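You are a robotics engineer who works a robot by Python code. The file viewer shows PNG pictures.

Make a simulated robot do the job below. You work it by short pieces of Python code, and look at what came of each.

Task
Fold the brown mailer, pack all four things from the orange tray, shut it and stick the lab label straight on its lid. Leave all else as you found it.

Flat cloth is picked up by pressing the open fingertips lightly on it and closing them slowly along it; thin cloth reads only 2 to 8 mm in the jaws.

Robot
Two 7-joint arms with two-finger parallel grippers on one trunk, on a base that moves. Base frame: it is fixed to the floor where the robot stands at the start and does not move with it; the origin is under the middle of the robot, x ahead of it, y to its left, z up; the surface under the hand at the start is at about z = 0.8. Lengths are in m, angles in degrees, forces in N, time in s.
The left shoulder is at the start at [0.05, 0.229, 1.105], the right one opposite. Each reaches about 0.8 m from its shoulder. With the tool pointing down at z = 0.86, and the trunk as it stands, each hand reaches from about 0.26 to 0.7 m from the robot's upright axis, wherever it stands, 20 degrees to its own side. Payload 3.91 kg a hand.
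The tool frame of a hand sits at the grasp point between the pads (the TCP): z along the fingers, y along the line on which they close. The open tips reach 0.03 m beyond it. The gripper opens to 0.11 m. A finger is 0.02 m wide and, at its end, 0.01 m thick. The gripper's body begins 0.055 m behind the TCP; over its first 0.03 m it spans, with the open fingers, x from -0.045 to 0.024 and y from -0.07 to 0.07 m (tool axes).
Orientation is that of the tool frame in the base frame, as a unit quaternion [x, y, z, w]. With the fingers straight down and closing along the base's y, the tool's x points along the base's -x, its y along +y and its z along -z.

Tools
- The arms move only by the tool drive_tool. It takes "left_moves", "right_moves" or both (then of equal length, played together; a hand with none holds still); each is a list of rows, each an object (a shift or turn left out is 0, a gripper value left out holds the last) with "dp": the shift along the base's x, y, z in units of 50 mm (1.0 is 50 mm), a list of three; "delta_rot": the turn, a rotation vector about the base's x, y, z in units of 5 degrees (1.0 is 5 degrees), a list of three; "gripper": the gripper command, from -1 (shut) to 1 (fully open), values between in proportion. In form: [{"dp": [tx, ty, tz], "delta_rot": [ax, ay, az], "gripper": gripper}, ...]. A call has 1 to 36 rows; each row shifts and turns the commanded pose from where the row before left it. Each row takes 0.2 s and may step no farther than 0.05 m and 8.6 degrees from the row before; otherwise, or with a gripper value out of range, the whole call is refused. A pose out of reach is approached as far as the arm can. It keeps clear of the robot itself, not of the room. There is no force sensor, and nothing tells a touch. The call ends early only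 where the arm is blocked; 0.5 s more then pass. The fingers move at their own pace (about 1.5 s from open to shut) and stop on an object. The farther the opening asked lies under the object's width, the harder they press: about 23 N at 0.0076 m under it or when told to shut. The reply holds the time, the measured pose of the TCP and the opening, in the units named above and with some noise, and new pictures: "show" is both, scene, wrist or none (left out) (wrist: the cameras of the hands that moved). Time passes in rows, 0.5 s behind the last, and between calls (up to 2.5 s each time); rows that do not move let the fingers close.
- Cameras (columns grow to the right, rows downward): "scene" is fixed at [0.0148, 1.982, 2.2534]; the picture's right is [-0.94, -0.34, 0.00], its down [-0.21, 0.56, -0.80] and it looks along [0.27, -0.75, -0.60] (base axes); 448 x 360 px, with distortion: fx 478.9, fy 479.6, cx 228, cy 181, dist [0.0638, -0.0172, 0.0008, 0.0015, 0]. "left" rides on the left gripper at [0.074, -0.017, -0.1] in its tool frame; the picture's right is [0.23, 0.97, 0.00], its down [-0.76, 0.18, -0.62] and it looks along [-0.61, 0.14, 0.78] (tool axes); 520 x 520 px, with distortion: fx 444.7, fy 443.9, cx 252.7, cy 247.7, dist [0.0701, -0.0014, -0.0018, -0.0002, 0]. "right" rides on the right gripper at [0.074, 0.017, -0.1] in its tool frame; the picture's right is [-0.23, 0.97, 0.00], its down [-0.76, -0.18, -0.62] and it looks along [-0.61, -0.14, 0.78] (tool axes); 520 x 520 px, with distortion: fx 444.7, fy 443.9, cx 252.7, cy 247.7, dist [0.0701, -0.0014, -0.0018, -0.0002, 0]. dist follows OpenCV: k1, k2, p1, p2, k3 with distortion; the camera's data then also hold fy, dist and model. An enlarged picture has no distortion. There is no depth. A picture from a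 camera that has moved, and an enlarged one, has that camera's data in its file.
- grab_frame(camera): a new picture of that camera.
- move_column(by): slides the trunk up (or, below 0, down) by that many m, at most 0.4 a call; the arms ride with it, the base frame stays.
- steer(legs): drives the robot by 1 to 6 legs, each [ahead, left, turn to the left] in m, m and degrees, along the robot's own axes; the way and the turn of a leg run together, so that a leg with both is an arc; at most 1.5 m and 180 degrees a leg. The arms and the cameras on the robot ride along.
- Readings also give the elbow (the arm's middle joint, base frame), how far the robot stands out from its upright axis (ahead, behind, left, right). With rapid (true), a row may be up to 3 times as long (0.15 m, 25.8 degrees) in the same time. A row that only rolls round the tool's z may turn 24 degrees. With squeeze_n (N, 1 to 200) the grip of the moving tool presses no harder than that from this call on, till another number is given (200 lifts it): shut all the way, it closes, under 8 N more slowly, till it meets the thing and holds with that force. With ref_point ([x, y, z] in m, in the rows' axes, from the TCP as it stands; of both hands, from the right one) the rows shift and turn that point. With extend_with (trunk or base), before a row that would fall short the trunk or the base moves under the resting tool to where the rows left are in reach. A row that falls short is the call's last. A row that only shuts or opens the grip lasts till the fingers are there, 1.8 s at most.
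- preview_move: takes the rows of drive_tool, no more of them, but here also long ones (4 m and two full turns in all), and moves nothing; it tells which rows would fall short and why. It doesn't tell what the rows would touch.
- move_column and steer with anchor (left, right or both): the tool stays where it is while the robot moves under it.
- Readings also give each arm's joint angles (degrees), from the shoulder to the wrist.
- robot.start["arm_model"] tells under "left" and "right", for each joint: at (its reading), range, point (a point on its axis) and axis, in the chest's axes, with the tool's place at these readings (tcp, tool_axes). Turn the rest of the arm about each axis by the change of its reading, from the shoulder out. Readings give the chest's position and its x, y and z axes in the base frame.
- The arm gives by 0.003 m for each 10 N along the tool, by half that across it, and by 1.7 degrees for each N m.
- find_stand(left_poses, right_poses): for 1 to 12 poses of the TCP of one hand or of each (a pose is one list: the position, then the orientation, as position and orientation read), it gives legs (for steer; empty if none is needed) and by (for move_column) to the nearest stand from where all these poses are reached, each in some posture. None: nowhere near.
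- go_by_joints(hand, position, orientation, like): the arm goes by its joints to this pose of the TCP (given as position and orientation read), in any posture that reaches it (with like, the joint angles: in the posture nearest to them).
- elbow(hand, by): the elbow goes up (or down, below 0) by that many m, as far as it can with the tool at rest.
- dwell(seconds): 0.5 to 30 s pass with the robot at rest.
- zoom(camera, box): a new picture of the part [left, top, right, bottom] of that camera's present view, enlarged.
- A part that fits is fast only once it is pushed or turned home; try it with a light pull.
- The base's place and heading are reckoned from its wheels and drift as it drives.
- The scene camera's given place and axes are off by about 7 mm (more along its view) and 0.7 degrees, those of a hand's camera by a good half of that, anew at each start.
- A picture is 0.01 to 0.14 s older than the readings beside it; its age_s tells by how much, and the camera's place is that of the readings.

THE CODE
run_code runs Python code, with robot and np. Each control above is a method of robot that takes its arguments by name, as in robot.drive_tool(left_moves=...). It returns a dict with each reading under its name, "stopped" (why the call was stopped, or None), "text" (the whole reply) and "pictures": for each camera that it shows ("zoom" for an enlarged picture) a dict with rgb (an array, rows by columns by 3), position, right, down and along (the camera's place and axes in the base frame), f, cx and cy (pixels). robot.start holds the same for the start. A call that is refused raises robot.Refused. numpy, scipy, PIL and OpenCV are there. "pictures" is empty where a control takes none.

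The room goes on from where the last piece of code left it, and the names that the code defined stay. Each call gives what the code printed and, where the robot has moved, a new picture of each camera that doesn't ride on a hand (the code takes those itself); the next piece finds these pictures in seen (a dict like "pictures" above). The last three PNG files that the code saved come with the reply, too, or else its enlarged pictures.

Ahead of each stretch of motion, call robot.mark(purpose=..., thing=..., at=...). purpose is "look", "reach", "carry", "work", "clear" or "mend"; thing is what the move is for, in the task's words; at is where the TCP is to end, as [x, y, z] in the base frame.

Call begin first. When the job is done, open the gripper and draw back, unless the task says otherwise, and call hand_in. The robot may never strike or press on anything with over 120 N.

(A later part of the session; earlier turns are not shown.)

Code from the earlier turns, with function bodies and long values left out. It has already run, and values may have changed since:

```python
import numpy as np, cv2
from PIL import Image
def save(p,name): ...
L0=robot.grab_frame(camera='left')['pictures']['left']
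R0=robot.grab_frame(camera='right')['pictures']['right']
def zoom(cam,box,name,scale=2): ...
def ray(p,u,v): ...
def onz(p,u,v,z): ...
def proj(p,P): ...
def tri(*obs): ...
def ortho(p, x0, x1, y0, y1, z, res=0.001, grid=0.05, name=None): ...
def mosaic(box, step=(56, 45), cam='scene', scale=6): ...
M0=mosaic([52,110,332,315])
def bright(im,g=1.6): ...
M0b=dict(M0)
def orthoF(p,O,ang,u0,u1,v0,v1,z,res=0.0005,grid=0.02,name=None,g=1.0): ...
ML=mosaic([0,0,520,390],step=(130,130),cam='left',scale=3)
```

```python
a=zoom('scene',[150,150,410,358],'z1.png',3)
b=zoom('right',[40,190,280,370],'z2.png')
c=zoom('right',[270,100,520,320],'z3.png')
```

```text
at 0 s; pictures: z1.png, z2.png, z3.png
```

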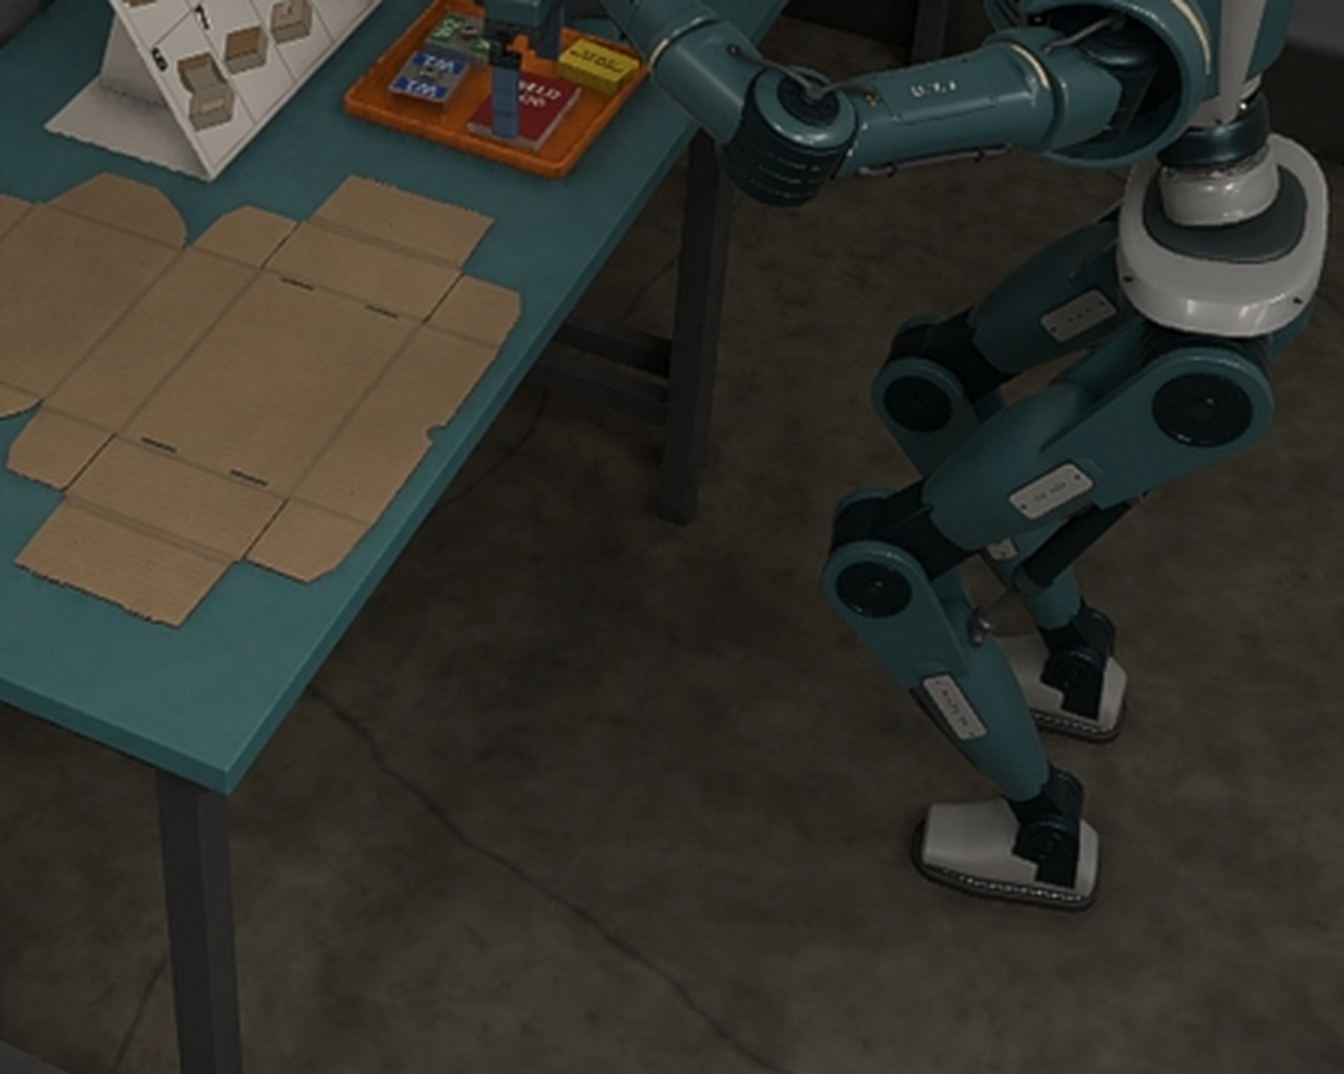

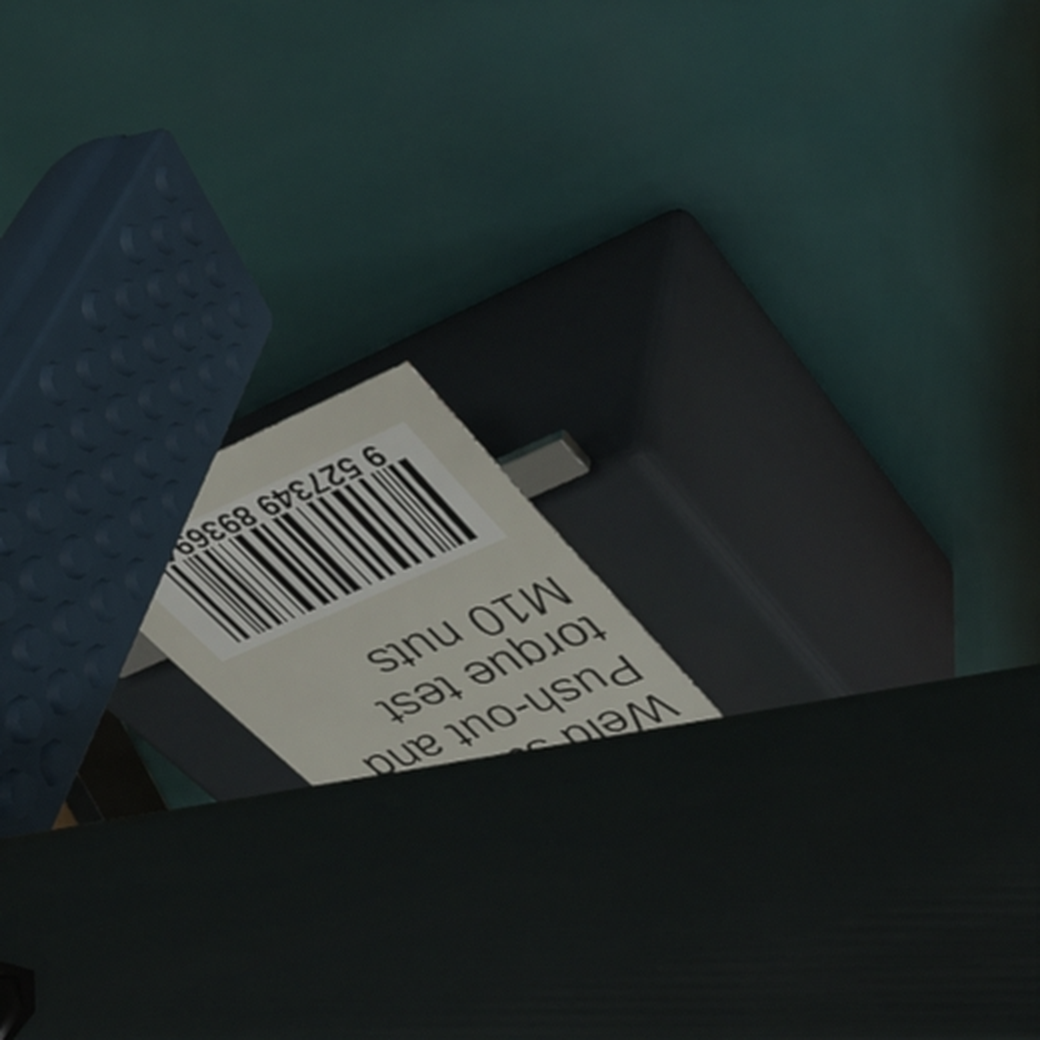

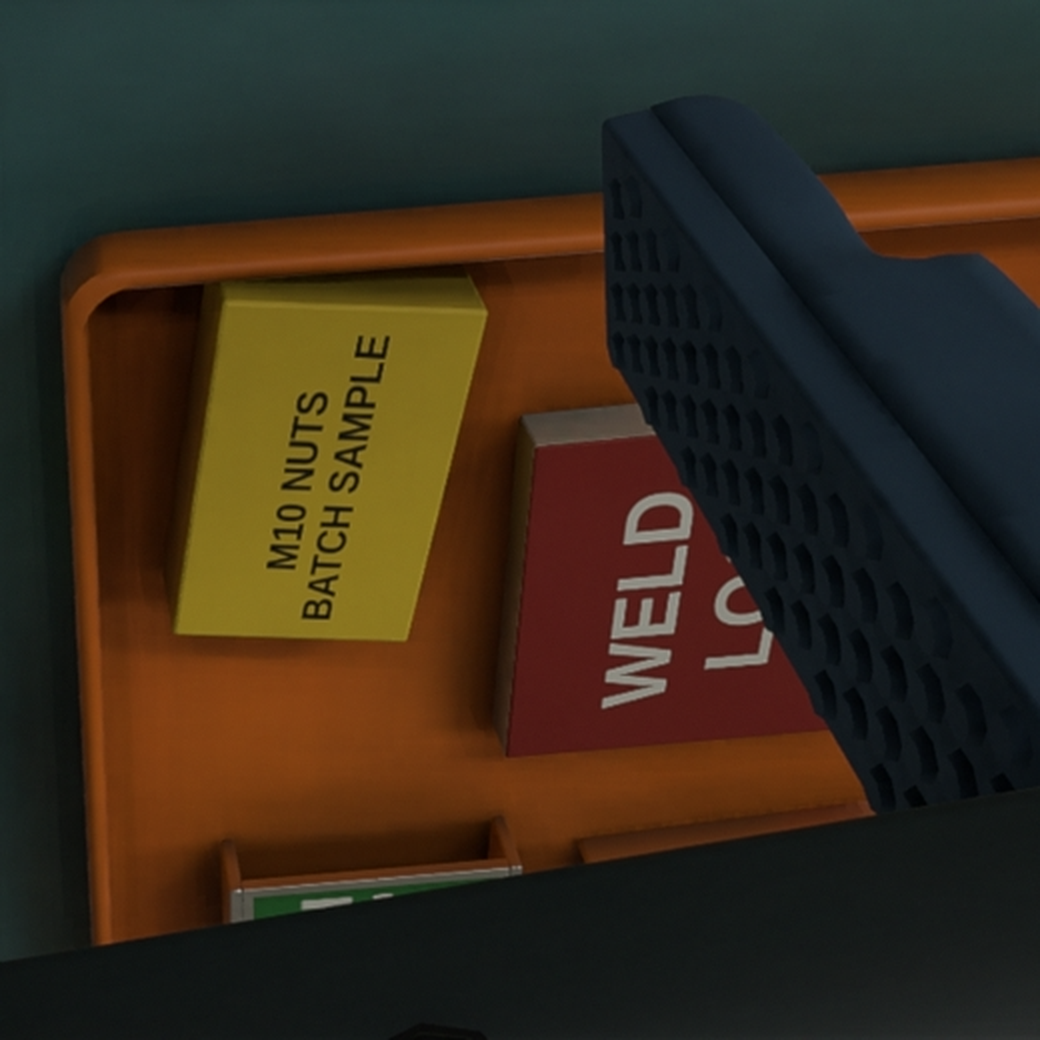

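```python
from scipy.spatial.transform import Rotation as Rot, Slerp
np.set_printoptions(precision=4,suppress=True,linewidth=150)
robot.mark(purpose='reach',thing='brown mailer',at=[0.60,0.39,1.01])
r=robot.steer(legs=[[0.172,0.546,-7]])
print(r['text'])
last=r
L1=robot.grab_frame(camera='left')['pictures']['left']; save(L1,'L1.png')
R1=robot.grab_frame(camera='right')['pictures']['right']; save(R1,'R1.png')
```

```text
time_s: 5.1
left_position: [0.7377, 0.768, 1.0643]
left_orientation: [0.072, 0.997, 0.0, -0.001]
left_grip_width: 0.11
left_joint angles: [102.4, 52.2, -80.9, 85.5, -83.5, 109.4, -144.8]
left_elbow: [0.5212, 0.9472, 1.1514]
right_position: [0.5921, 0.3695, 1.0093]
right_orientation: [0.072, 0.997, 0.0, 0.0]
right_grip_width: 0.1102
right_joint angles: [99.0, 33.2, -83.1, 108.4, -79.0, 98.8, -103.5]
right_elbow: [0.4642, 0.1024, 1.1502]
trunk travel left (down, up): [-0.325, 0.178]
robot x, y, heading: [0.2053, 0.5276, -8.5]
stands out: [0.54, 0.295, 0.527, 0.442]
chest position: [0.2062, 0.5265, 1.1057]
chest axes: [[0.9895, -0.1446, -0.0002], [0.1446, 0.9895, -0.0002], [0.0003, 0.0002, 1.0]]
at 5 s; pictures: scene, L1.png, R1.png
```

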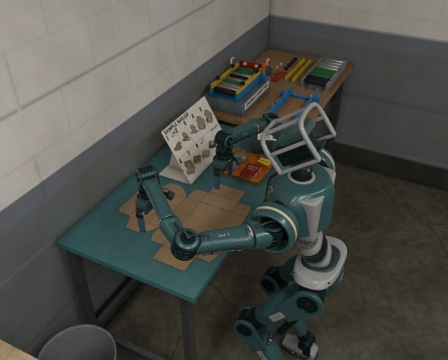

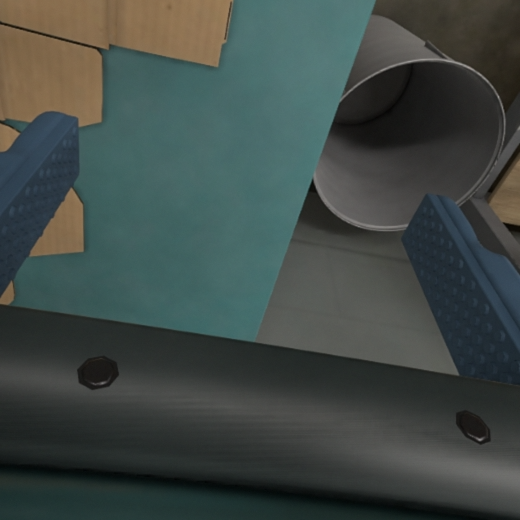

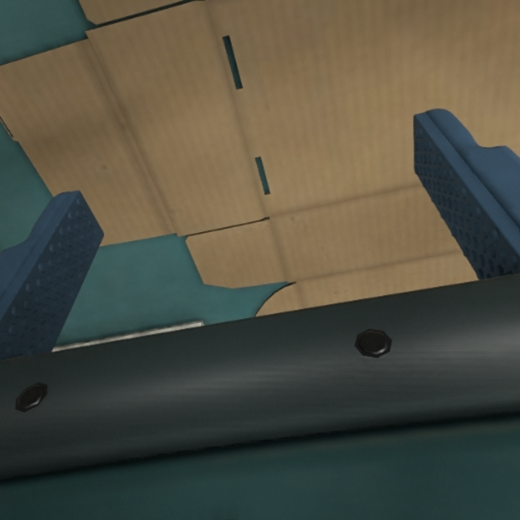

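```python
im=orthoF(M0,(0.682,0.4886),-7,-0.2,0.42,-0.32,0.32,0.795,res=0.00025,grid=0).astype(float)
rb=(im[...,0]-im[...,2])/(im.sum(2)+30)
def uv2px(u,v): return (420-u)*4,(320-v)*4
def cross_v(u,v0,v1):
    r,c0=uv2px(u,v0);_,c1=uv2px(u,v1); c0,c1=sorted((int(c0),int(c1)))
    s=im[int(r)-12:int(r)+12,c0:c1,0].mean(0); return 320-(c0+np.arange(len(s)))/4,s
def cross_u(v,u0,u1):
    r0,c=uv2px(u0,v);r1,_=uv2px(u1,v); r0,r1=sorted((int(r0),int(r1)))
    s=im[r0:r1,int(c)-12:int(c)+12,0].mean(1); return 420-(r0+np.arange(len(s)))/4,s
def edge(x,s):
    g=np.abs(np.gradient(s)); k=g.argmax(); w=g[max(0,k-4):k+5]; return round(float((x[max(0,k-4):k+5]*w).sum()/w.sum()),1)
def dark(x,s):
    s=np.convolve(s,np.ones(5)/5,'same')[3:-3]; x=x[3:-3]; w=np.clip(s.min()+0.5*(np.median(s)-s.min())-s,0,None); return round(float((x*w).sum()/w.sum()),1)
for nm,u,v in [('inner',0,289),('earF',-115,202),('earB',115,202),('dust',260,186),('tuck',350,111)]:
    print(nm,edge(*cross_v(u,v-6,v+6)),edge(*cross_v(u,-v-6,-v+6)))
for nm,u,v in [('side hinge',0,127),('earF h',-120,123),('earB h',120,123),('dust h',250,116),('top crease',0,209),('slot',44,120),('slot',-44,120)]:
    print(nm,dark(*cross_v(u,v-9,v+9)),dark(*cross_v(u,-v-9,-v+9)))
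for nm,u in [('F edge',-162),('tuck edge',396)]: print(nm,[edge(*cross_u(v,u-6,u+6)) for v in (80,-80)])
for nm,u in [('F h',-83),('B h',83),('lid h',161),('tuck h',323)]: print(nm,[dark(*cross_u(v,u-9,u+9)) for v in (80,-80)])
print('slit',[dark(*cross_u(v,u-6,u+6)) for v in (165,-165) for u in (85,-85)])
orthoF(M0b,(0.682,0.4886),-7,-0.17,0.1,-0.31,-0.09,0.795,res=0.0002,grid=0.01,name='o1.png');
orthoF(M0b,(0.682,0.4886),-7,0.13,0.41,-0.22,-0.05,0.795,res=0.0002,grid=0.01,name='o2.png');
```

```text
inner 289.3 -288.6
earF 201.7 -201.0
earB 201.8 -201.5
dust 185.6 -185.0
tuck 111.2 -111.2
side hinge 127.2 -125.8
earF h 123.5 -122.9
earB h 124.6 -122.3
dust h 116.1 -115.4
top crease 209.9 -207.6
slot 120.0 -119.9
slot 120.0 -120.0
F edge [-161.8, -161.5]
tuck edge [396.0, 396.2]
F h [-83.0, -83.3]
B h [82.3, 82.1]
lid h [160.9, 160.8]
tuck h [322.4, 322.3]
slit [84.9, -85.4, 85.3, -85.0]
at 5 s; pictures: o1.png, o2.png
```

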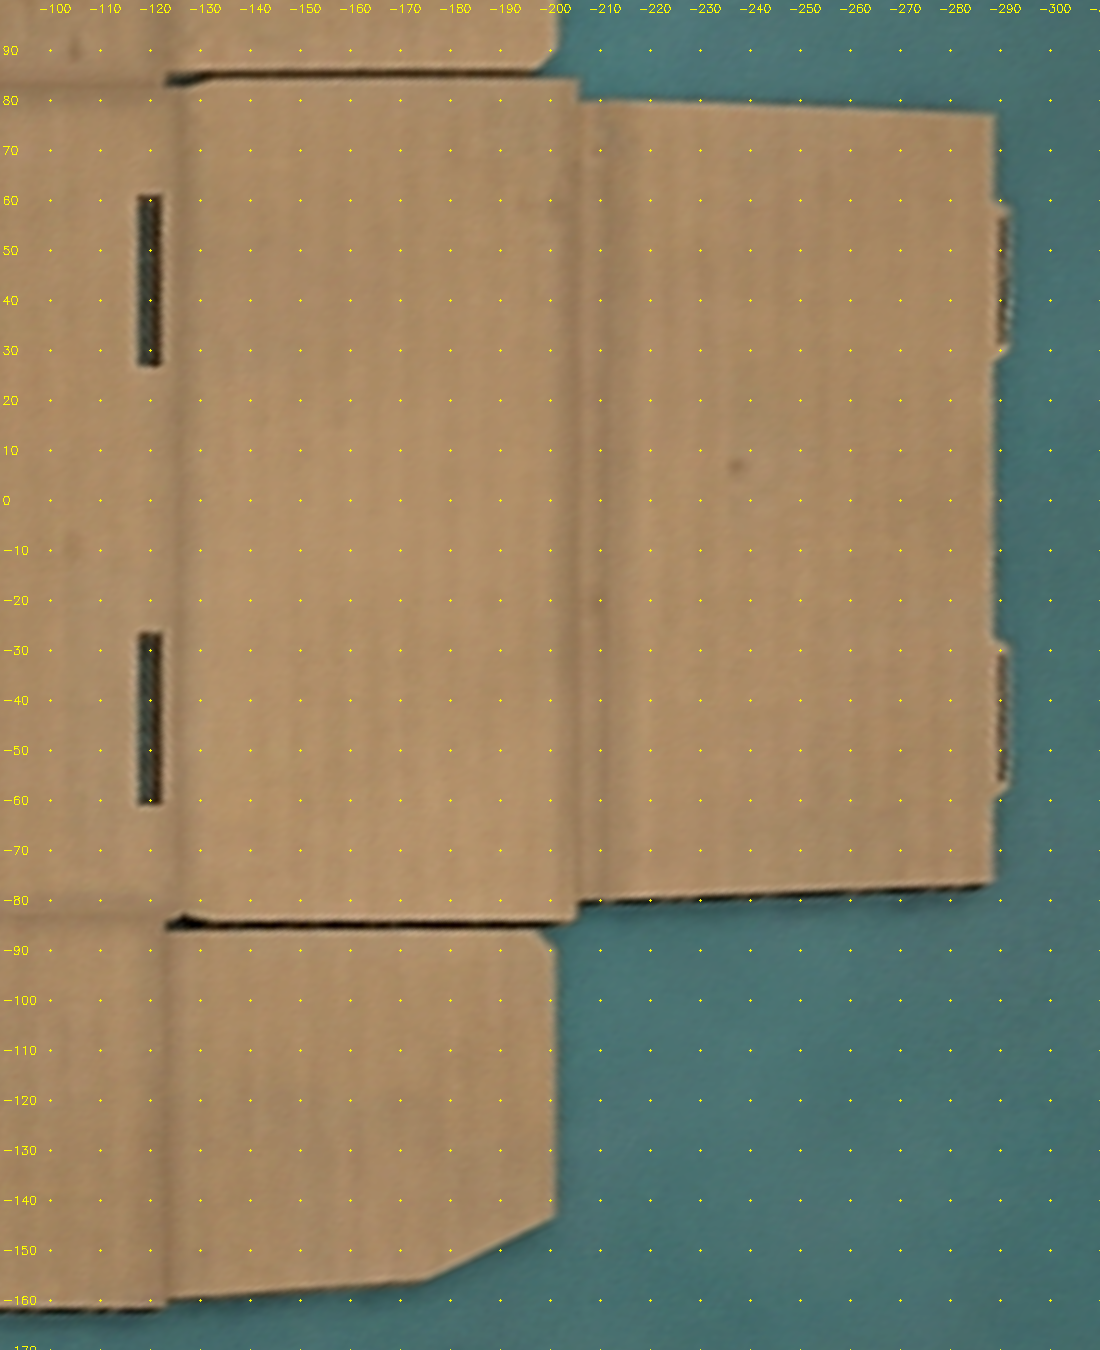

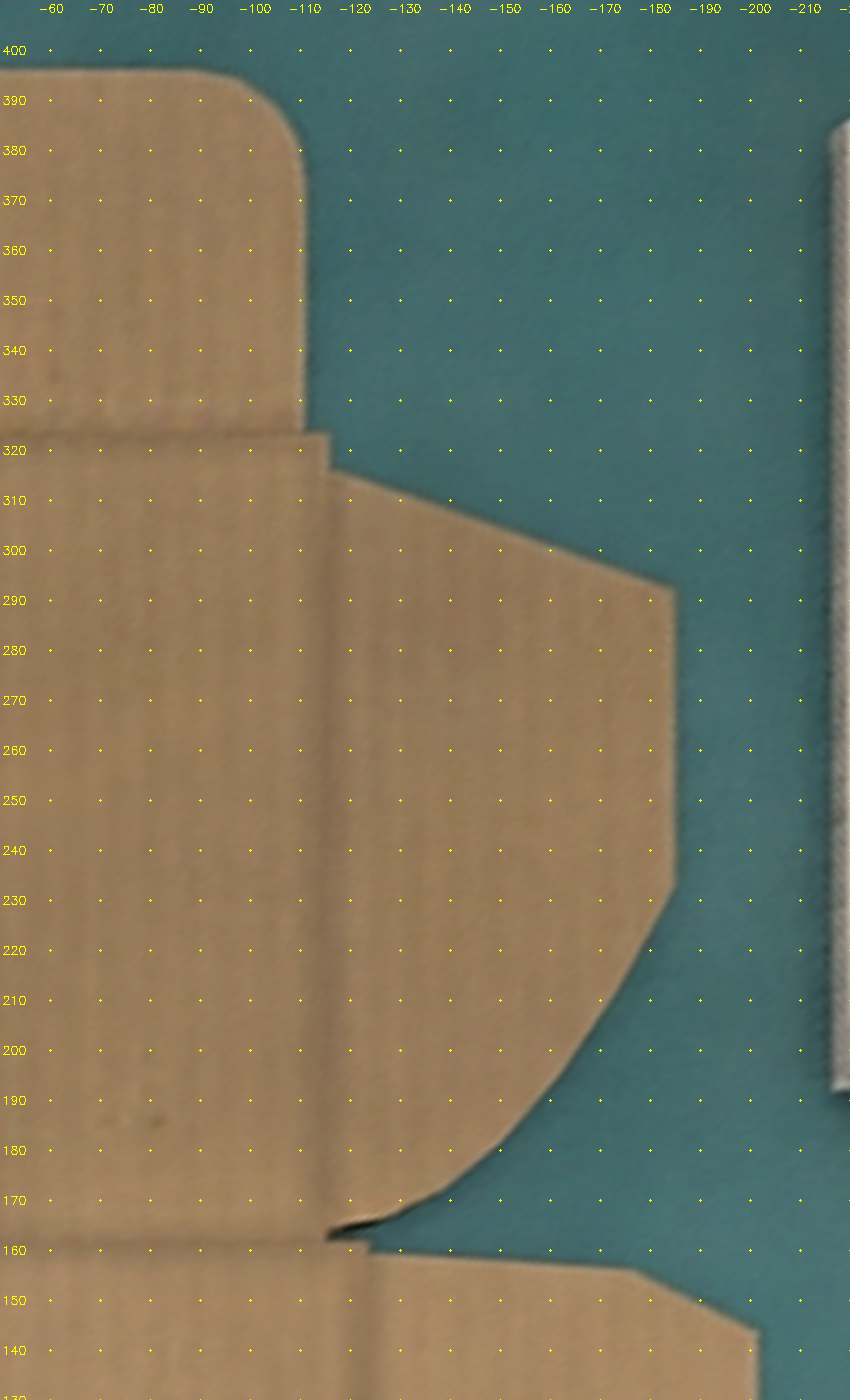

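```python
from scipy.optimize import least_squares
def handpose(r,h): return np.array(r[h+'_position'],float), Rot.from_quat(r[h+'_orientation'])
def camR(p): return np.stack([p['right'],p['down'],p['along']],1)
MOUNT={}
for h,p in (('left',L0),('right',R0)):
    P,R=handpose(robot.start,h)
    print(h,R.inv().apply(p['position']-P), R.inv().as_matrix()@camR(p))
for h,p in (('left',L1),('right',R1)):
    P,R=handpose(last,h)
    print(h,R.inv().apply(p['position']-P), R.inv().as_matrix()@camR(p))
# repeated readings: noise
rs=[robot.grab_frame(camera='left') for i in range(6)]
print(rs[0].keys())
for r in rs: print(r.get('left_position'),r.get('left_orientation'),r['pictures']['left']['position'],r['pictures']['left']['along'],r['pictures']['left']['right'])
```

```text
left [ 0.0721 -0.0164 -0.1016] [[ 0.2261 -0.7617 -0.6073]
 [ 0.9742  0.1774  0.1399]
 [ 0.0011 -0.6231  0.7821]]
right [ 0.0725  0.0187 -0.1002] [[-0.2274 -0.7615 -0.6069]
 [ 0.9738 -0.176  -0.144 ]
 [ 0.0027 -0.6239  0.7816]]
left [ 0.0714 -0.0162 -0.1012] [[ 0.2286 -0.7599 -0.6086]
 [ 0.9736  0.1785  0.1428]
 [ 0.0001 -0.6251  0.7805]]
right [ 0.0726  0.0171 -0.0997] [[-0.2283 -0.7612 -0.6071]
 [ 0.9735 -0.1779 -0.1431]
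 [ 0.0009 -0.6237  0.7816]]
dict_keys(['stopped', 'text', 'taken', 'pictures'])
None None [0.6649 0.7622 1.1656] [ 0.6212  0.054  -0.7817] [-0.0863  0.9963  0.0002]
None None [0.6649 0.7622 1.1656] [ 0.6212  0.054  -0.7817] [-0.0863  0.9963  0.0002]
None None [0.6649 0.7622 1.1656] [ 0.6212  0.054  -0.7817] [-0.0863  0.9963  0.0002]
None None [0.6649 0.7622 1.1656] [ 0.6212  0.054  -0.7817] [-0.0863  0.9963  0.0002]
None None [0.6649 0.7622 1.1656] [ 0.6212  0.054  -0.7817] [-0.0863  0.9963  0.0002]
None None [0.6649 0.7622 1.1656] [ 0.6212  0.054  -0.7817] [-0.0863  0.9963  0.0002]
at 5 s; pictures: none, as the robot has not moved
```

```python
def ortn(M):
    U,_,Vt=np.linalg.svd(M); return U@Vt
REP={}
for h,ps in (('left',((robot.start,L0),(last,L1))),('right',((robot.start,R0),(last,R1)))):
    ts=[];Ms=[]
    for r,p in ps:
        P,R=handpose(r,h); ts.append(R.inv().apply(p['position']-P)); Ms.append(R.inv().as_matrix()@camR(p))
    REP[h]=(np.mean(ts,0),ortn(np.mean(Ms,0)))
def withpose(p,t,M):
    q=dict(p); q['position']=np.array(t); q['right'],q['down'],q['along']=M[:,0],M[:,1],M[:,2]; return q
def draw(p,segs,name=None,scale=2,col=(255,255,0),g=1.3,im=None):
    if im is None:
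        im=cv2.resize(bright(p['rgb'],g),None,fx=scale,fy=scale,interpolation=cv2.INTER_CUBIC)
    for a,b in segs:
        P=np.linspace(a,b,12)
        if ((P-p['position'])@p['along']).min()<0.02: continue
        uv=(proj(p,P)+0.5)*scale-0.5
        if np.abs(uv).max()>2e4: continue
        cv2.polylines(im,[np.round(uv*16).astype(np.int32)],False,col,1,cv2.LINE_AA,4)
    if name: Image.fromarray(im).save(name)
    return im
def boxsegs(x,y,z):
    c=[np.array([a,b,d]) for a in x for b in y for d in z]
    return [(c[i],c[j]) for i in range(8) for j in range(i+1,8) if bin(i^j).count('1')==1]
FZ={}
for h,bs in (('left',([0,90,130,220],[385,170,515,300])),('right',([0,170,130,300],[385,90,515,220]))):
    ims=[]
    for k,b in enumerate(bs):
        p=robot.zoom(camera=h,box=b)['pictures']['zoom']; FZ[h,k]=p
        s=-1 if k==0 else 1
        nom=np.array([0.074,-0.017 if h=='left' else 0.017,-0.1])
        segs=boxsegs((-.01,.01),(s*.055,s*.065),(0.0,.03))
        im=draw(withpose(p,*REP[h]),segs,scale=1.5,g=2)
        im=draw(withpose(p,nom,REP[h][1]),segs,scale=1.5,im=im,col=(255,0,0)); ims.append(im)
    Image.fromarray(np.hstack(ims)).save('f_%s.png'%h)
```

```text
at 5 s; pictures: f_left.png, f_right.png
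```

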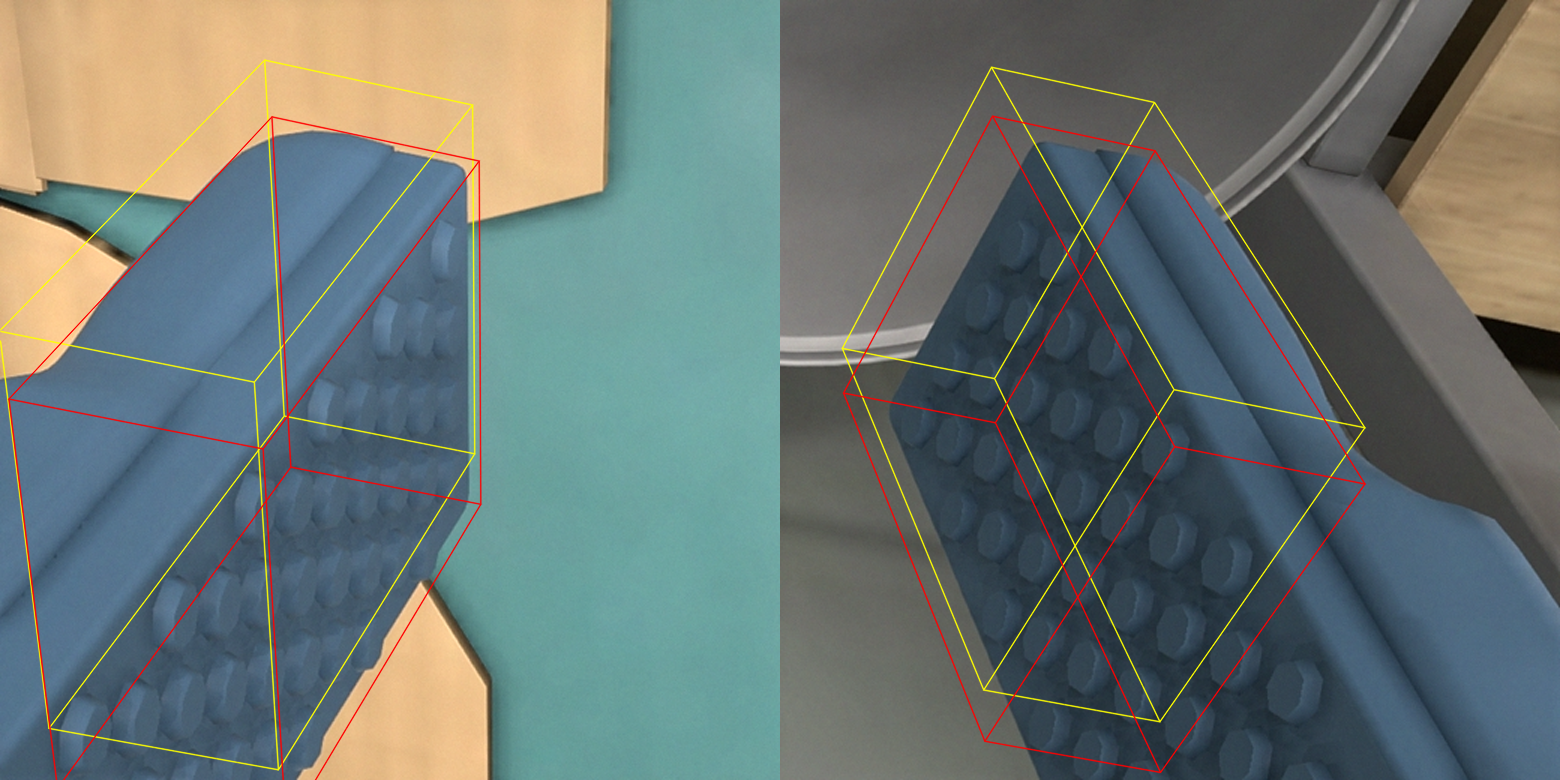

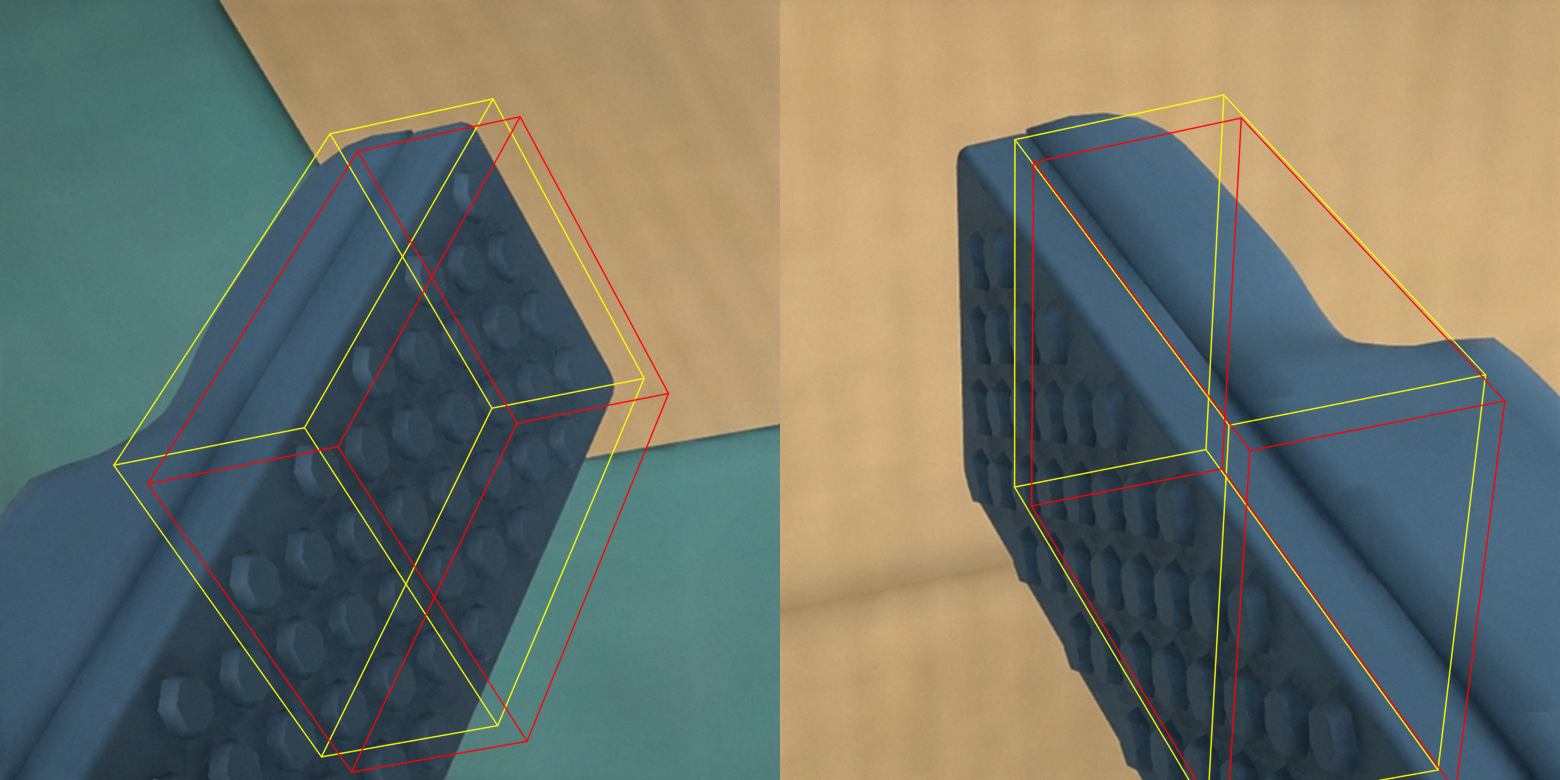

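```python
from scipy.ndimage import map_coordinates
TH=3.0
def sym(pl): return pl+[(u,-v) for u,v in pl[::-1]]
def mir(pl,su,sv): return [(su*u,sv*v) for u,v in pl]
ear=[(85.8,123.2),(85.8,197),(90,201.3),(143,201.3),(156,175.5),(159.5,123.2)]
dust=[(164,115.8),(166.5,127),(172,139),(182,150),(196,162),(213,174),(233,185.2),(292,185.2),(316,115.8)]
inner=[(80,212),(77,288.7),(59.5,288.7),(57.5,292),(30.5,292),(28.5,288.7),(-28.5,288.7),(-30.5,292),(-57.5,292),(-59.5,288.7),(-77,288.7),(-80,212)]
# name: parent, polygon, hinge point(u,v), axis (positive angle folds up)
PAN={'base':(None,sym([(83,126.5),(-83,126.5)]),None,None),
 'F':('base',sym([(-83,123.2),(-161.5,123.2),(-161.5,11),(-154,8),(-150.5,0)]),(-83,0),(0,1,0)),
 'B':('base',sym([(83,123.2),(162,123.2)]),(83,0),(0,-1,0)),
 'lid':('B',sym([(162,115.8),(323.5,115.8)]),(162,0),(0,-1,0)),
 'tuck':('lid',sym([(323.5,111.2),(375,111.2),(389.5,105),(396,89)]),(323.5,0),(0,-1,0))}
for s,n in ((1,'L'),(-1,'R')):
    PAN['eF'+n]=('F',mir(ear,-1,s),(0,s*123.2),(s,0,0))
    PAN['eB'+n]=('B',mir(ear,1,s),(0,s*123.2),(s,0,0))
    PAN['d'+n]=('lid',mir(dust,1,s),(0,s*115.8),(s,0,0))
    PAN['S'+n]=('base',mir([(84.3,126.5),(84.3,205.5),(-84.3,205.5),(-84.3,126.5)],1,s),(0,s*126.5),(s,0,0))
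    PAN['T'+n]=('S'+n,mir([(80.3,205.5),(80,212),(-80,212),(-80.3,205.5)],1,s),(0,s*205.5),(s,0,0))
    PAN['I'+n]=('T'+n,mir(inner,1,s),(0,s*212),(s,0,0))
SLOTS=[mir([(27,117.5),(61,117.5),(61,122.5),(27,122.5)],a,b) for a in (1,-1) for b in (1,-1)]
def ptrans(A):
    T={}
    for n,(par,pl,hp,ax) in PAN.items():
        if par is None: T[n]=np.eye(4); continue
        R=Rot.from_rotvec(np.radians(A.get(n,0))*np.array(ax,float)).as_matrix(); h=np.array([hp[0],hp[1],TH/2])
        M=np.eye(4); M[:3,:3]=R; M[:3,3]=h-R@h; T[n]=T[par]@M
    return T
def b2w(B,P):   # B=(x,y,z table,yaw deg); P in mm
    return Rot.from_euler('z',B[3],degrees=True).apply(np.array(P,float)/1000)+np.array(B[:3])
def w2b(B,P): return Rot.from_euler('z',-B[3],degrees=True).apply(np.array(P,float)-np.array(B[:3]))*1000
def ppt(T,n,u,v,z=TH): return (T[n]@np.array([u,v,z,1.]))[:3]
def msegs(B,A,z=TH,names=None):
    T=ptrans(A); S=[]
    for n,(par,pl,_,_) in PAN.items():
        if names and n not in names: continue
        for q in [pl]+(SLOTS if n=='base' else []):
            P=b2w(B,[ppt(T,n,u,v,z) for u,v in q]); S+=[(P[i],P[(i+1)%len(P)]) for i in range(len(P))]
    return S
# sample points on free edges of flat blank (with outward normal)
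def inside(pt):
    for q in SLOTS:
        if cv2.pointPolygonTest(np.array(q,np.float32),(float(pt[0]),float(pt[1])),False)>0: return False
    return any(cv2.pointPolygonTest(np.array(v[1],np.float32),(float(pt[0]),float(pt[1])),False)>=0 for v in PAN.values())
ES=[]
for n,q in [(n,v[1]) for n,v in PAN.items()]+[('base',q) for q in SLOTS]:
    for i in range(len(q)):
        a,b=np.array(q[i],float),np.array(q[(i+1)%len(q)],float); Ln=np.linalg.norm(b-a)
        if Ln<4.9: continue
        t=(b-a)/Ln; nn=np.array([t[1],-t[0]]); k=max(1,int((Ln-4)/6))
        for s in (np.linspace(3,Ln-3,k) if k>1 else [Ln/2]):
            c=a+t*s
            for sg in (1,-1):
                if inside(c-sg*nn*1.0) and not inside(c+sg*nn*1.0) and not inside(c+sg*nn*3): ES.append((n,c,t,sg*nn))
print(len(ES))
def corr(p,d):
    M=camR(p); return withpose(p,np.array(p['position'])+M@(np.array(d[:3])/1000),ortn(M)@Rot.from_rotvec(np.radians(d[3:6])).as_matrix())
def brownness(rgb):
    f=rgb.astype(np.float32); return f[...,0]
def snap(p,B,A={},names=None,rng=8):
    T=ptrans(A); img=p['rgb'].astype(np.float32); H,W=img.shape[:2]; out=[]
    for n,c,t,nn in ES:
        if names and n not in names: continue
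        P=b2w(B,[ppt(T,n,*c),ppt(T,n,*(c+t)),ppt(T,n,*(c+nn))])
        if (P[0]-p['position'])@p['along']<0.03: continue
        uv=proj(p,P); tt=uv[1]-uv[0]; tt/=np.linalg.norm(tt); nv=np.array([tt[1],-tt[0]])
        if nv@(uv[2]-uv[0])<0: nv=-nv
        if not(rng+4<uv[0][0]<W-rng-4 and rng+4<uv[0][1]<H-rng-4): continue
        s=np.arange(-rng-3,rng+3.01,0.25)
        pr=np.mean([[map_coordinates(img[...,ch],[uv[0][1]+s*nv[1]+o*tt[1],uv[0][0]+s*nv[0]+o*tt[0]],order=1) for ch in range(3)] for o in (-1,0,1)],0)
        g=-np.gradient(pr[0]); g[:12]=0; g[-12:]=0; k=g.argmax()
        ci,co=pr[:,k-10],pr[:,k+8]
        if not(ci[0]>ci[2]*1.3 and ci[0]>70 and co[0]<0.62*ci[0] and co[2]<co[1]*1.15+4): continue
        w=np.clip(g[k-6:k+7],0,None); out.append((n,c,uv[0]+nv*(s[k-6:k+7]*w).sum()/w.sum(),nv))
    return out
def eres(p,B,obs,A={}):
    if not obs: return np.zeros(0)
    T=ptrans(A); uv=proj(p,b2w(B,[ppt(T,n,*c) for n,c,_,_ in obs]))
    return np.einsum('ij,ij->i',uv-np.array([o[2] for o in obs]),np.array([o[3] for o in obs]))
def fitB(p,B,rngs=(16,8,4),A={},names=None,fixz=False):
    B=np.array(B,float)
    for rg in rngs:
        obs=snap(p,B,A,names,rg); z=B[2]
        f=lambda x:eres(p,[x[0],x[1],z if fixz else x[2],x[3]],obs,A)
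        s=least_squares(f,B,loss='soft_l1',f_scale=0.5,x_scale=[.001,.001,.001,.3]); B=s.x; 
        if fixz: B[2]=z
    return B,len(obs),np.median(np.abs(s.fun))
ims=[]
for p in (L0,L1,R1):
    B,n,e=fitB(p,[0.673,0.481,0.797,-7]); print(B,n,e); ims.append(draw(p,msegs(B,{}),scale=1.2))
Image.fromarray(np.hstack(ims)).save('o1.png')
```

```text
381
[ 0.6682  0.4814  0.8009 -7.6789] 164 0.3305620358978636
[ 0.659   0.4694  0.7991 -8.0719] 56 0.110145331528755
[  0.7187   0.4548   0.7504 -13.6914] 46 0.940324463677854
at 5 s; pictures: o1.png
```

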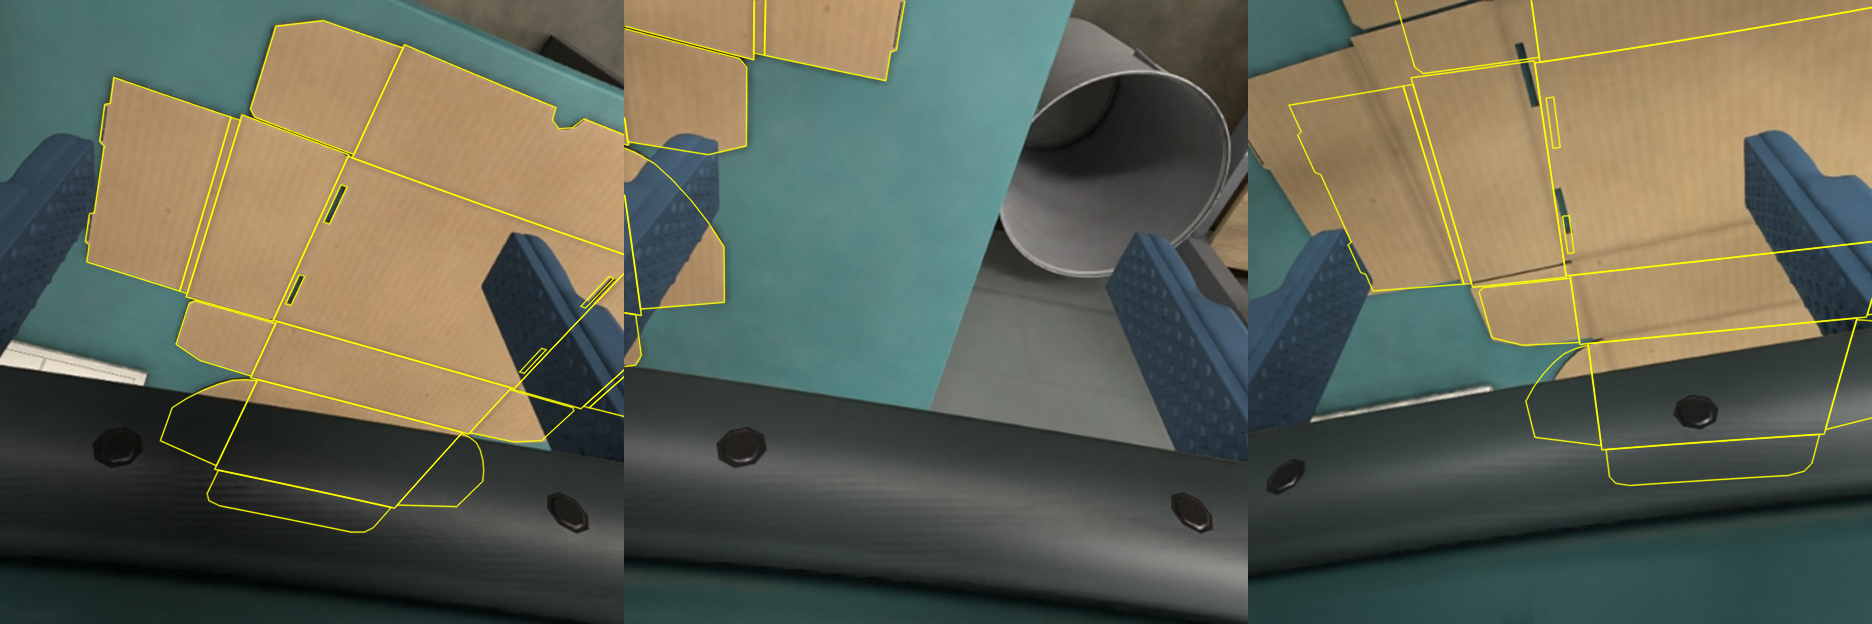

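```python
BR1,n,e=fitB(R1,[0.659,0.4694,0.799,-8.07]); print(BR1,n,e)
BL0=fitB(L0,[0.668,0.481,0.80,-7.7])[0]; BL1=fitB(L1,[0.659,0.4694,0.799,-8.07])[0]
FP={'left':[(0,(466,165),(10,-1)),(0,(469,497),(-10,-1)),(1,(260,141),(10,1)),(1,(106,408),(-10,1))],
    'right':[(0,(471,121),(10,-1)),(0,(616,385),(-10,-1)),(1,(177,149),(10,1)),(1,(185,478),(-10,1))]}
def fres(h,d,hg,zt):
    out=[]
    for k,uv,(x,s) in FP[h]:
        p=corr(withpose(FZ[h,k],*REP[h]),d)
        out+=list((proj(p,[x/1000,s*hg/1000,zt/1000])[0]-((np.array(uv)+.5)/1.5-.5))/4)
    return np.array(out)
VIEWS=[('left',L0,0,snap(L0,BL0,rng=4)),('left',L1,1,snap(L1,BL1,rng=4)),('right',R1,1,snap(R1,BR1,rng=4))]
def bundle(VIEWS,B0s):
    nb=len(B0s)
    def un(x): 
        D={'left':x[:6],'right':x[6:12]}; hg,zt,z,sc=x[12:16]
        Bs=[[B0s[i][0]+x[16+3*i]/1000,B0s[i][1]+x[17+3*i]/1000,0.8+z/1000,B0s[i][3]+x[18+3*i]] for i in range(nb)]
        return D,hg,zt,sc,Bs,x[16+3*nb:].reshape(-1,6)
    def f(x):
        D,hg,zt,sc,Bs,E=un(x); r=[]
        for (h,p,i,obs),e in zip(VIEWS,E):
            r.append(eres(corr(p,D[h]+e),Bs[i],[(n,c*(1+sc/100),a,b) for n,c,a,b in obs])/0.6); r.append(e/np.array([.4,.4,.4,.06,.06,.06]))
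        for h in D: r+= [fres(h,D[h],hg+55,zt+30)/0.6, D[h]/np.array([2.5,2.5,2.5,.3,.3,.3])]
        r.append([hg/0.7,zt/0.4,sc/0.5]); return np.concatenate(r)
    s=least_squares(f,np.zeros(16+3*nb+6*len(VIEWS)),loss='soft_l1'); D,hg,zt,sc,Bs,E=un(s.x)
    sd=np.sqrt(np.diag(np.linalg.inv(s.jac.T@s.jac)))
    print(D,hg,zt,'scale',sc,np.array(Bs),'sd',sd[:16+3*nb],'med',np.median(np.abs(s.fun)),sep='\n'); print(E)
    return D,Bs,sc
DC,Bs,sc=bundle(VIEWS,[BL0,BL1])
```

```text
[ 0.6617  0.4639  0.7942 -7.4278] 83 0.2007007451986999
{'left': array([-0.4819, -3.4071, -0.5287, -0.0694, -0.2104, -0.5297]), 'right': array([ 1.8191,  0.9454, -6.7513,  0.1184,  0.0509,  0.4654])}
1.8451230521046937
0.03900403091721597
scale
-0.5733783725197314
[[ 0.664   0.477   0.8016 -7.2358]
 [ 0.6582  0.4677  0.8016 -7.7493]]
sd
[0.3185 0.407  1.4341 0.088  0.1046 0.0897 0.4447 0.5232 1.4351 0.1339 0.1371 0.1025 0.536  0.399  1.8225 0.2577 1.2193 0.9385 0.1359 1.0244 0.5945
 0.0951]
med
0.30014010350560705
[[-0.0001 -0.0958  0.1222 -0.0094 -0.0509 -0.0361]
 [-0.0248  0.1449  0.314   0.0045  0.0436 -0.0033]
 [-0.0966 -0.0304 -0.757   0.007  -0.0042 -0.0206]]
at 5 s; pictures: none, as the robot has not moved
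```

```python
from scipy.interpolate import PchipInterpolator
BX=np.array(Bs[1]); 
RD=Rot.from_quat([0,1,0,0])
def ori(yaw=0,fwd=0,left=0,B=None):
    """fingers down, turned by yaw about own axis, then pointed forward (+u) by fwd and to the left (+v) by left"""
    B=BX if B is None else B
    return Rot.from_euler('z',B[3],degrees=True)*Rot.from_rotvec(np.radians([left,-fwd,0]))*Rot.from_euler('z',yaw,degrees=True)*RD
def at(P,R,g=None,pt=(0,0,30),B=None):
    """pose that puts tool point pt (mm) at box point P (mm)"""
    B=BX if B is None else B
    return (b2w(B,P)-R.apply(np.array(pt,float)/1000),R,g)
CMD={h:[*handpose(last,h),1.0] for h in ('left','right')}
def gr(w): return float(np.clip(w/55.-1,-1,1))
def cost(a,b,v,w): return max(np.linalg.norm(b[0]-a[0])*1000/v,np.degrees((b[1]*a[1].inv()).magnitude())/w,abs(b[2]-a[2])/0.28,1e-3)
def path(h,wps,v=30,w=6.5,n=None,start=None,ease=True,lin=False):
    W=[tuple(CMD[h] if start is None else start)]
    for p in wps: W.append((np.array(p[0]),p[1],W[-1][2] if p[2] is None else p[2]))
    vs=v if hasattr(v,'__len__') else [v]*len(wps)
    t=np.concatenate([[0],np.cumsum([cost(W[i],W[i+1],vs[i],w) for i in range(len(wps))])])
    P=np.array([x[0] for x in W]); fp=PchipInterpolator(t,P) if (len(W)>2 and not lin) else (lambda s:np.array([np.interp(s,t,P[:,k]) for k in range(3)]))
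    sl=Slerp(t,Rot.concatenate([x[1] for x in W])); G=[x[2] for x in W]
    m=n or int(np.ceil(t[-1]+(1 if ease else 0)))
    while True:
        wt=np.ones(m)
        if ease and m>2: wt[0]=wt[-1]=0.5
        s=np.minimum(np.cumsum(wt)/wt.sum()*t[-1],t[-1])
        out=[(np.array(fp(x)),sl(x),float(np.interp(x,t,G))) for x in s]
        q=[W[0]]+out
        if all(np.linalg.norm(q[i+1][0]-q[i][0])<0.0495 and (q[i+1][1]*q[i][1].inv()).magnitude()<np.radians(8.5) for i in range(m)): return out
        m+=1
def rows(h,poses,start=None):
    c=CMD[h] if start is None else start; out=[]
    for p in poses:
        out.append({'dp':((p[0]-c[0])/0.05).tolist(),'delta_rot':(np.degrees((p[1]*c[1].inv()).as_rotvec())/5).tolist(),'gripper':float(np.clip(p[2],-1,1))}); c=p
    return out
def pad(h,p,n): 
    p=list(p or []); return p+[p[-1] if p else tuple(CMD[h])]*(n-len(p))
def prev(left=None,right=None,full=False):
    n=max(len(left or []),len(right or [])); k={}
    idx=list(range(n)) if n<=36 else sorted(set(np.linspace(0,n-1,36).round().astype(int)))
    for h,p in (('left',left),('right',right)):
        if p: q=pad(h,p,n); k[h+'_moves']=rows(h,[q[i] for i in idx])
    r=robot.preview_move(**k); print(n,'rows:',r['text']); return r
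LOG=[]
def campose(h,p):
    M=ortn(camR(p))@REP[h][1].T; return np.array(p['position'])-M@REP[h][0],Rot.from_matrix(M)
def report(r):
    for h in ('left','right'):
        P,R=handpose(r,h); e=w2b(BX,P)-w2b(BX,CMD[h][0]); er=Rot.from_euler('z',-BX[3],degrees=True).apply(np.degrees((R*CMD[h][1].inv()).as_rotvec()))
        print(h,'tip',w2b(BX,P+R.apply([0,0,.03])).round(1),'meas-cmd',e.round(1),er.round(1),'grip %.1f'%(r[h+'_grip_width']*1000),'q',np.round(r[h+'_joint angles']).astype(int),'elb',w2b(BX,r[h+'_elbow']).round())
    print('t',r['time_s'],'stopped',r['stopped'],'chest z',r['chest position'][2])
def go(left=None,right=None,quiet=False,**kw):
    global last
    n=max(len(left or []),len(right or [])); P={h:pad(h,p,n) for h,p in (('left',left),('right',right)) if p}
    nch=int(np.ceil(n/36)); ch=int(np.ceil(n/nch))
    for i in range(0,n,ch):
        k={h+'_moves':rows(h,p[i:i+ch]) for h,p in P.items()}
        r=robot.drive_tool(**k,**kw); last=r; LOG.append(r)
        for h,p in P.items(): CMD[h]=list(p[i:i+ch][-1])
        if r['stopped']: print('STOPPED',r['text']); break
    if not quiet: report(r)
    return r
def both(lw,rw,**k):
    a=path('left',lw,**k); b=path('right',rw,**k); n=max(len(a),len(b))
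    return path('left',lw,n=n,**k),path('right',rw,n=n,**k)
def pic(h):
    p=robot.grab_frame(camera=h)['pictures'][h]; return p
def cc(h,p): return corr(p,DC[h])
lp,rp=both([at((60,20,45),ori())],[at((-180,-40,45),ori())])
prev(lp,rp)
print(robot.start['text'])
```

```text
13 rows: every row is in reach
time_s: 0.0
left_position: [0.4928, 0.3163, 1.0648]
left_orientation: [-0.001, 1.0, 0.001, 0.0]
left_grip_width: 0.11
left_joint angles: [102.4, 52.2, -80.9, 85.6, -83.5, 109.4, -144.8]
left_elbow: [0.2487, 0.462, 1.1536]
right_position: [0.4041, -0.1003, 1.0093]
right_orientation: [0.0, 1.0, 0.001, 0.0]
right_grip_width: 0.1102
right_joint angles: [99.0, 33.3, -83.0, 108.5, -79.0, 98.8, -103.5]
right_elbow: [0.3162, -0.381, 1.1508]
trunk travel left (down, up): [-0.325, 0.178]
robot x, y, heading: [0.002, 0.003, -0.0]
stands out: [0.54, 0.295, 0.527, 0.442]
chest position: [0.0012, -0.0003, 1.1042]
chest axes: [[1.0, 0.0, 0.0], [0.0, 1.0, 0.0], [0.0, 0.0, 1.0]]
at 5 s; pictures: scene
```

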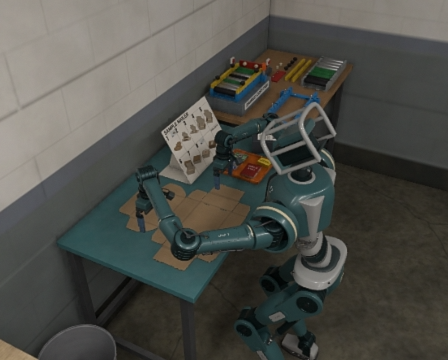

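```python
robot.mark(purpose='reach',thing='brown mailer: front wall',at=list(rp[-1][0]))
r=go(lp,rp)
L2,R2=pic('left'),pic('right')
for h,p in (('left',L2),('right',R2)):
    print(h,(w2b(BX,campose(h,p)[0])-w2b(BX,CMD[h][0])).round(1), fitB(cc(h,p),BX,rngs=(10,6,4)))
Image.fromarray(np.hstack([draw(cc(h,p),msegs(BX,{}),scale=1.5) for h,p in (('left',L2),('right',R2))])).save('o1.png')
```

```text
left tip [60.3 17.6 43.9] meas-cmd [ 0.4 -2.5 -1.1] [ 0.1  0.1 -0. ] grip 110.0 q [  86   13  -92   73  -92   86 -118] elb [-99. 270. 289.]
right tip [-179.2  -41.5   44.6] meas-cmd [ 0.7 -1.5 -0.4] [ 0.  -0.1 -0.3] grip 110.2 q [ 85  22 -95 128 -98  87 -74] elb [-116. -334.  281.]
t 8.1 stopped None chest z 1.109
left [-0.2 -3.  -0.1] (array([ 0.6553,  0.4674,  0.8005, -7.6145]), 14, np.float64(0.23529527510776482))
right [ 0.  -1.6 -0.2] (array([ 0.6641,  0.4676,  0.7919, -7.8697]), 33, np.float64(0.07203590756277975))
at 8 s; pictures: scene, o1.png
```

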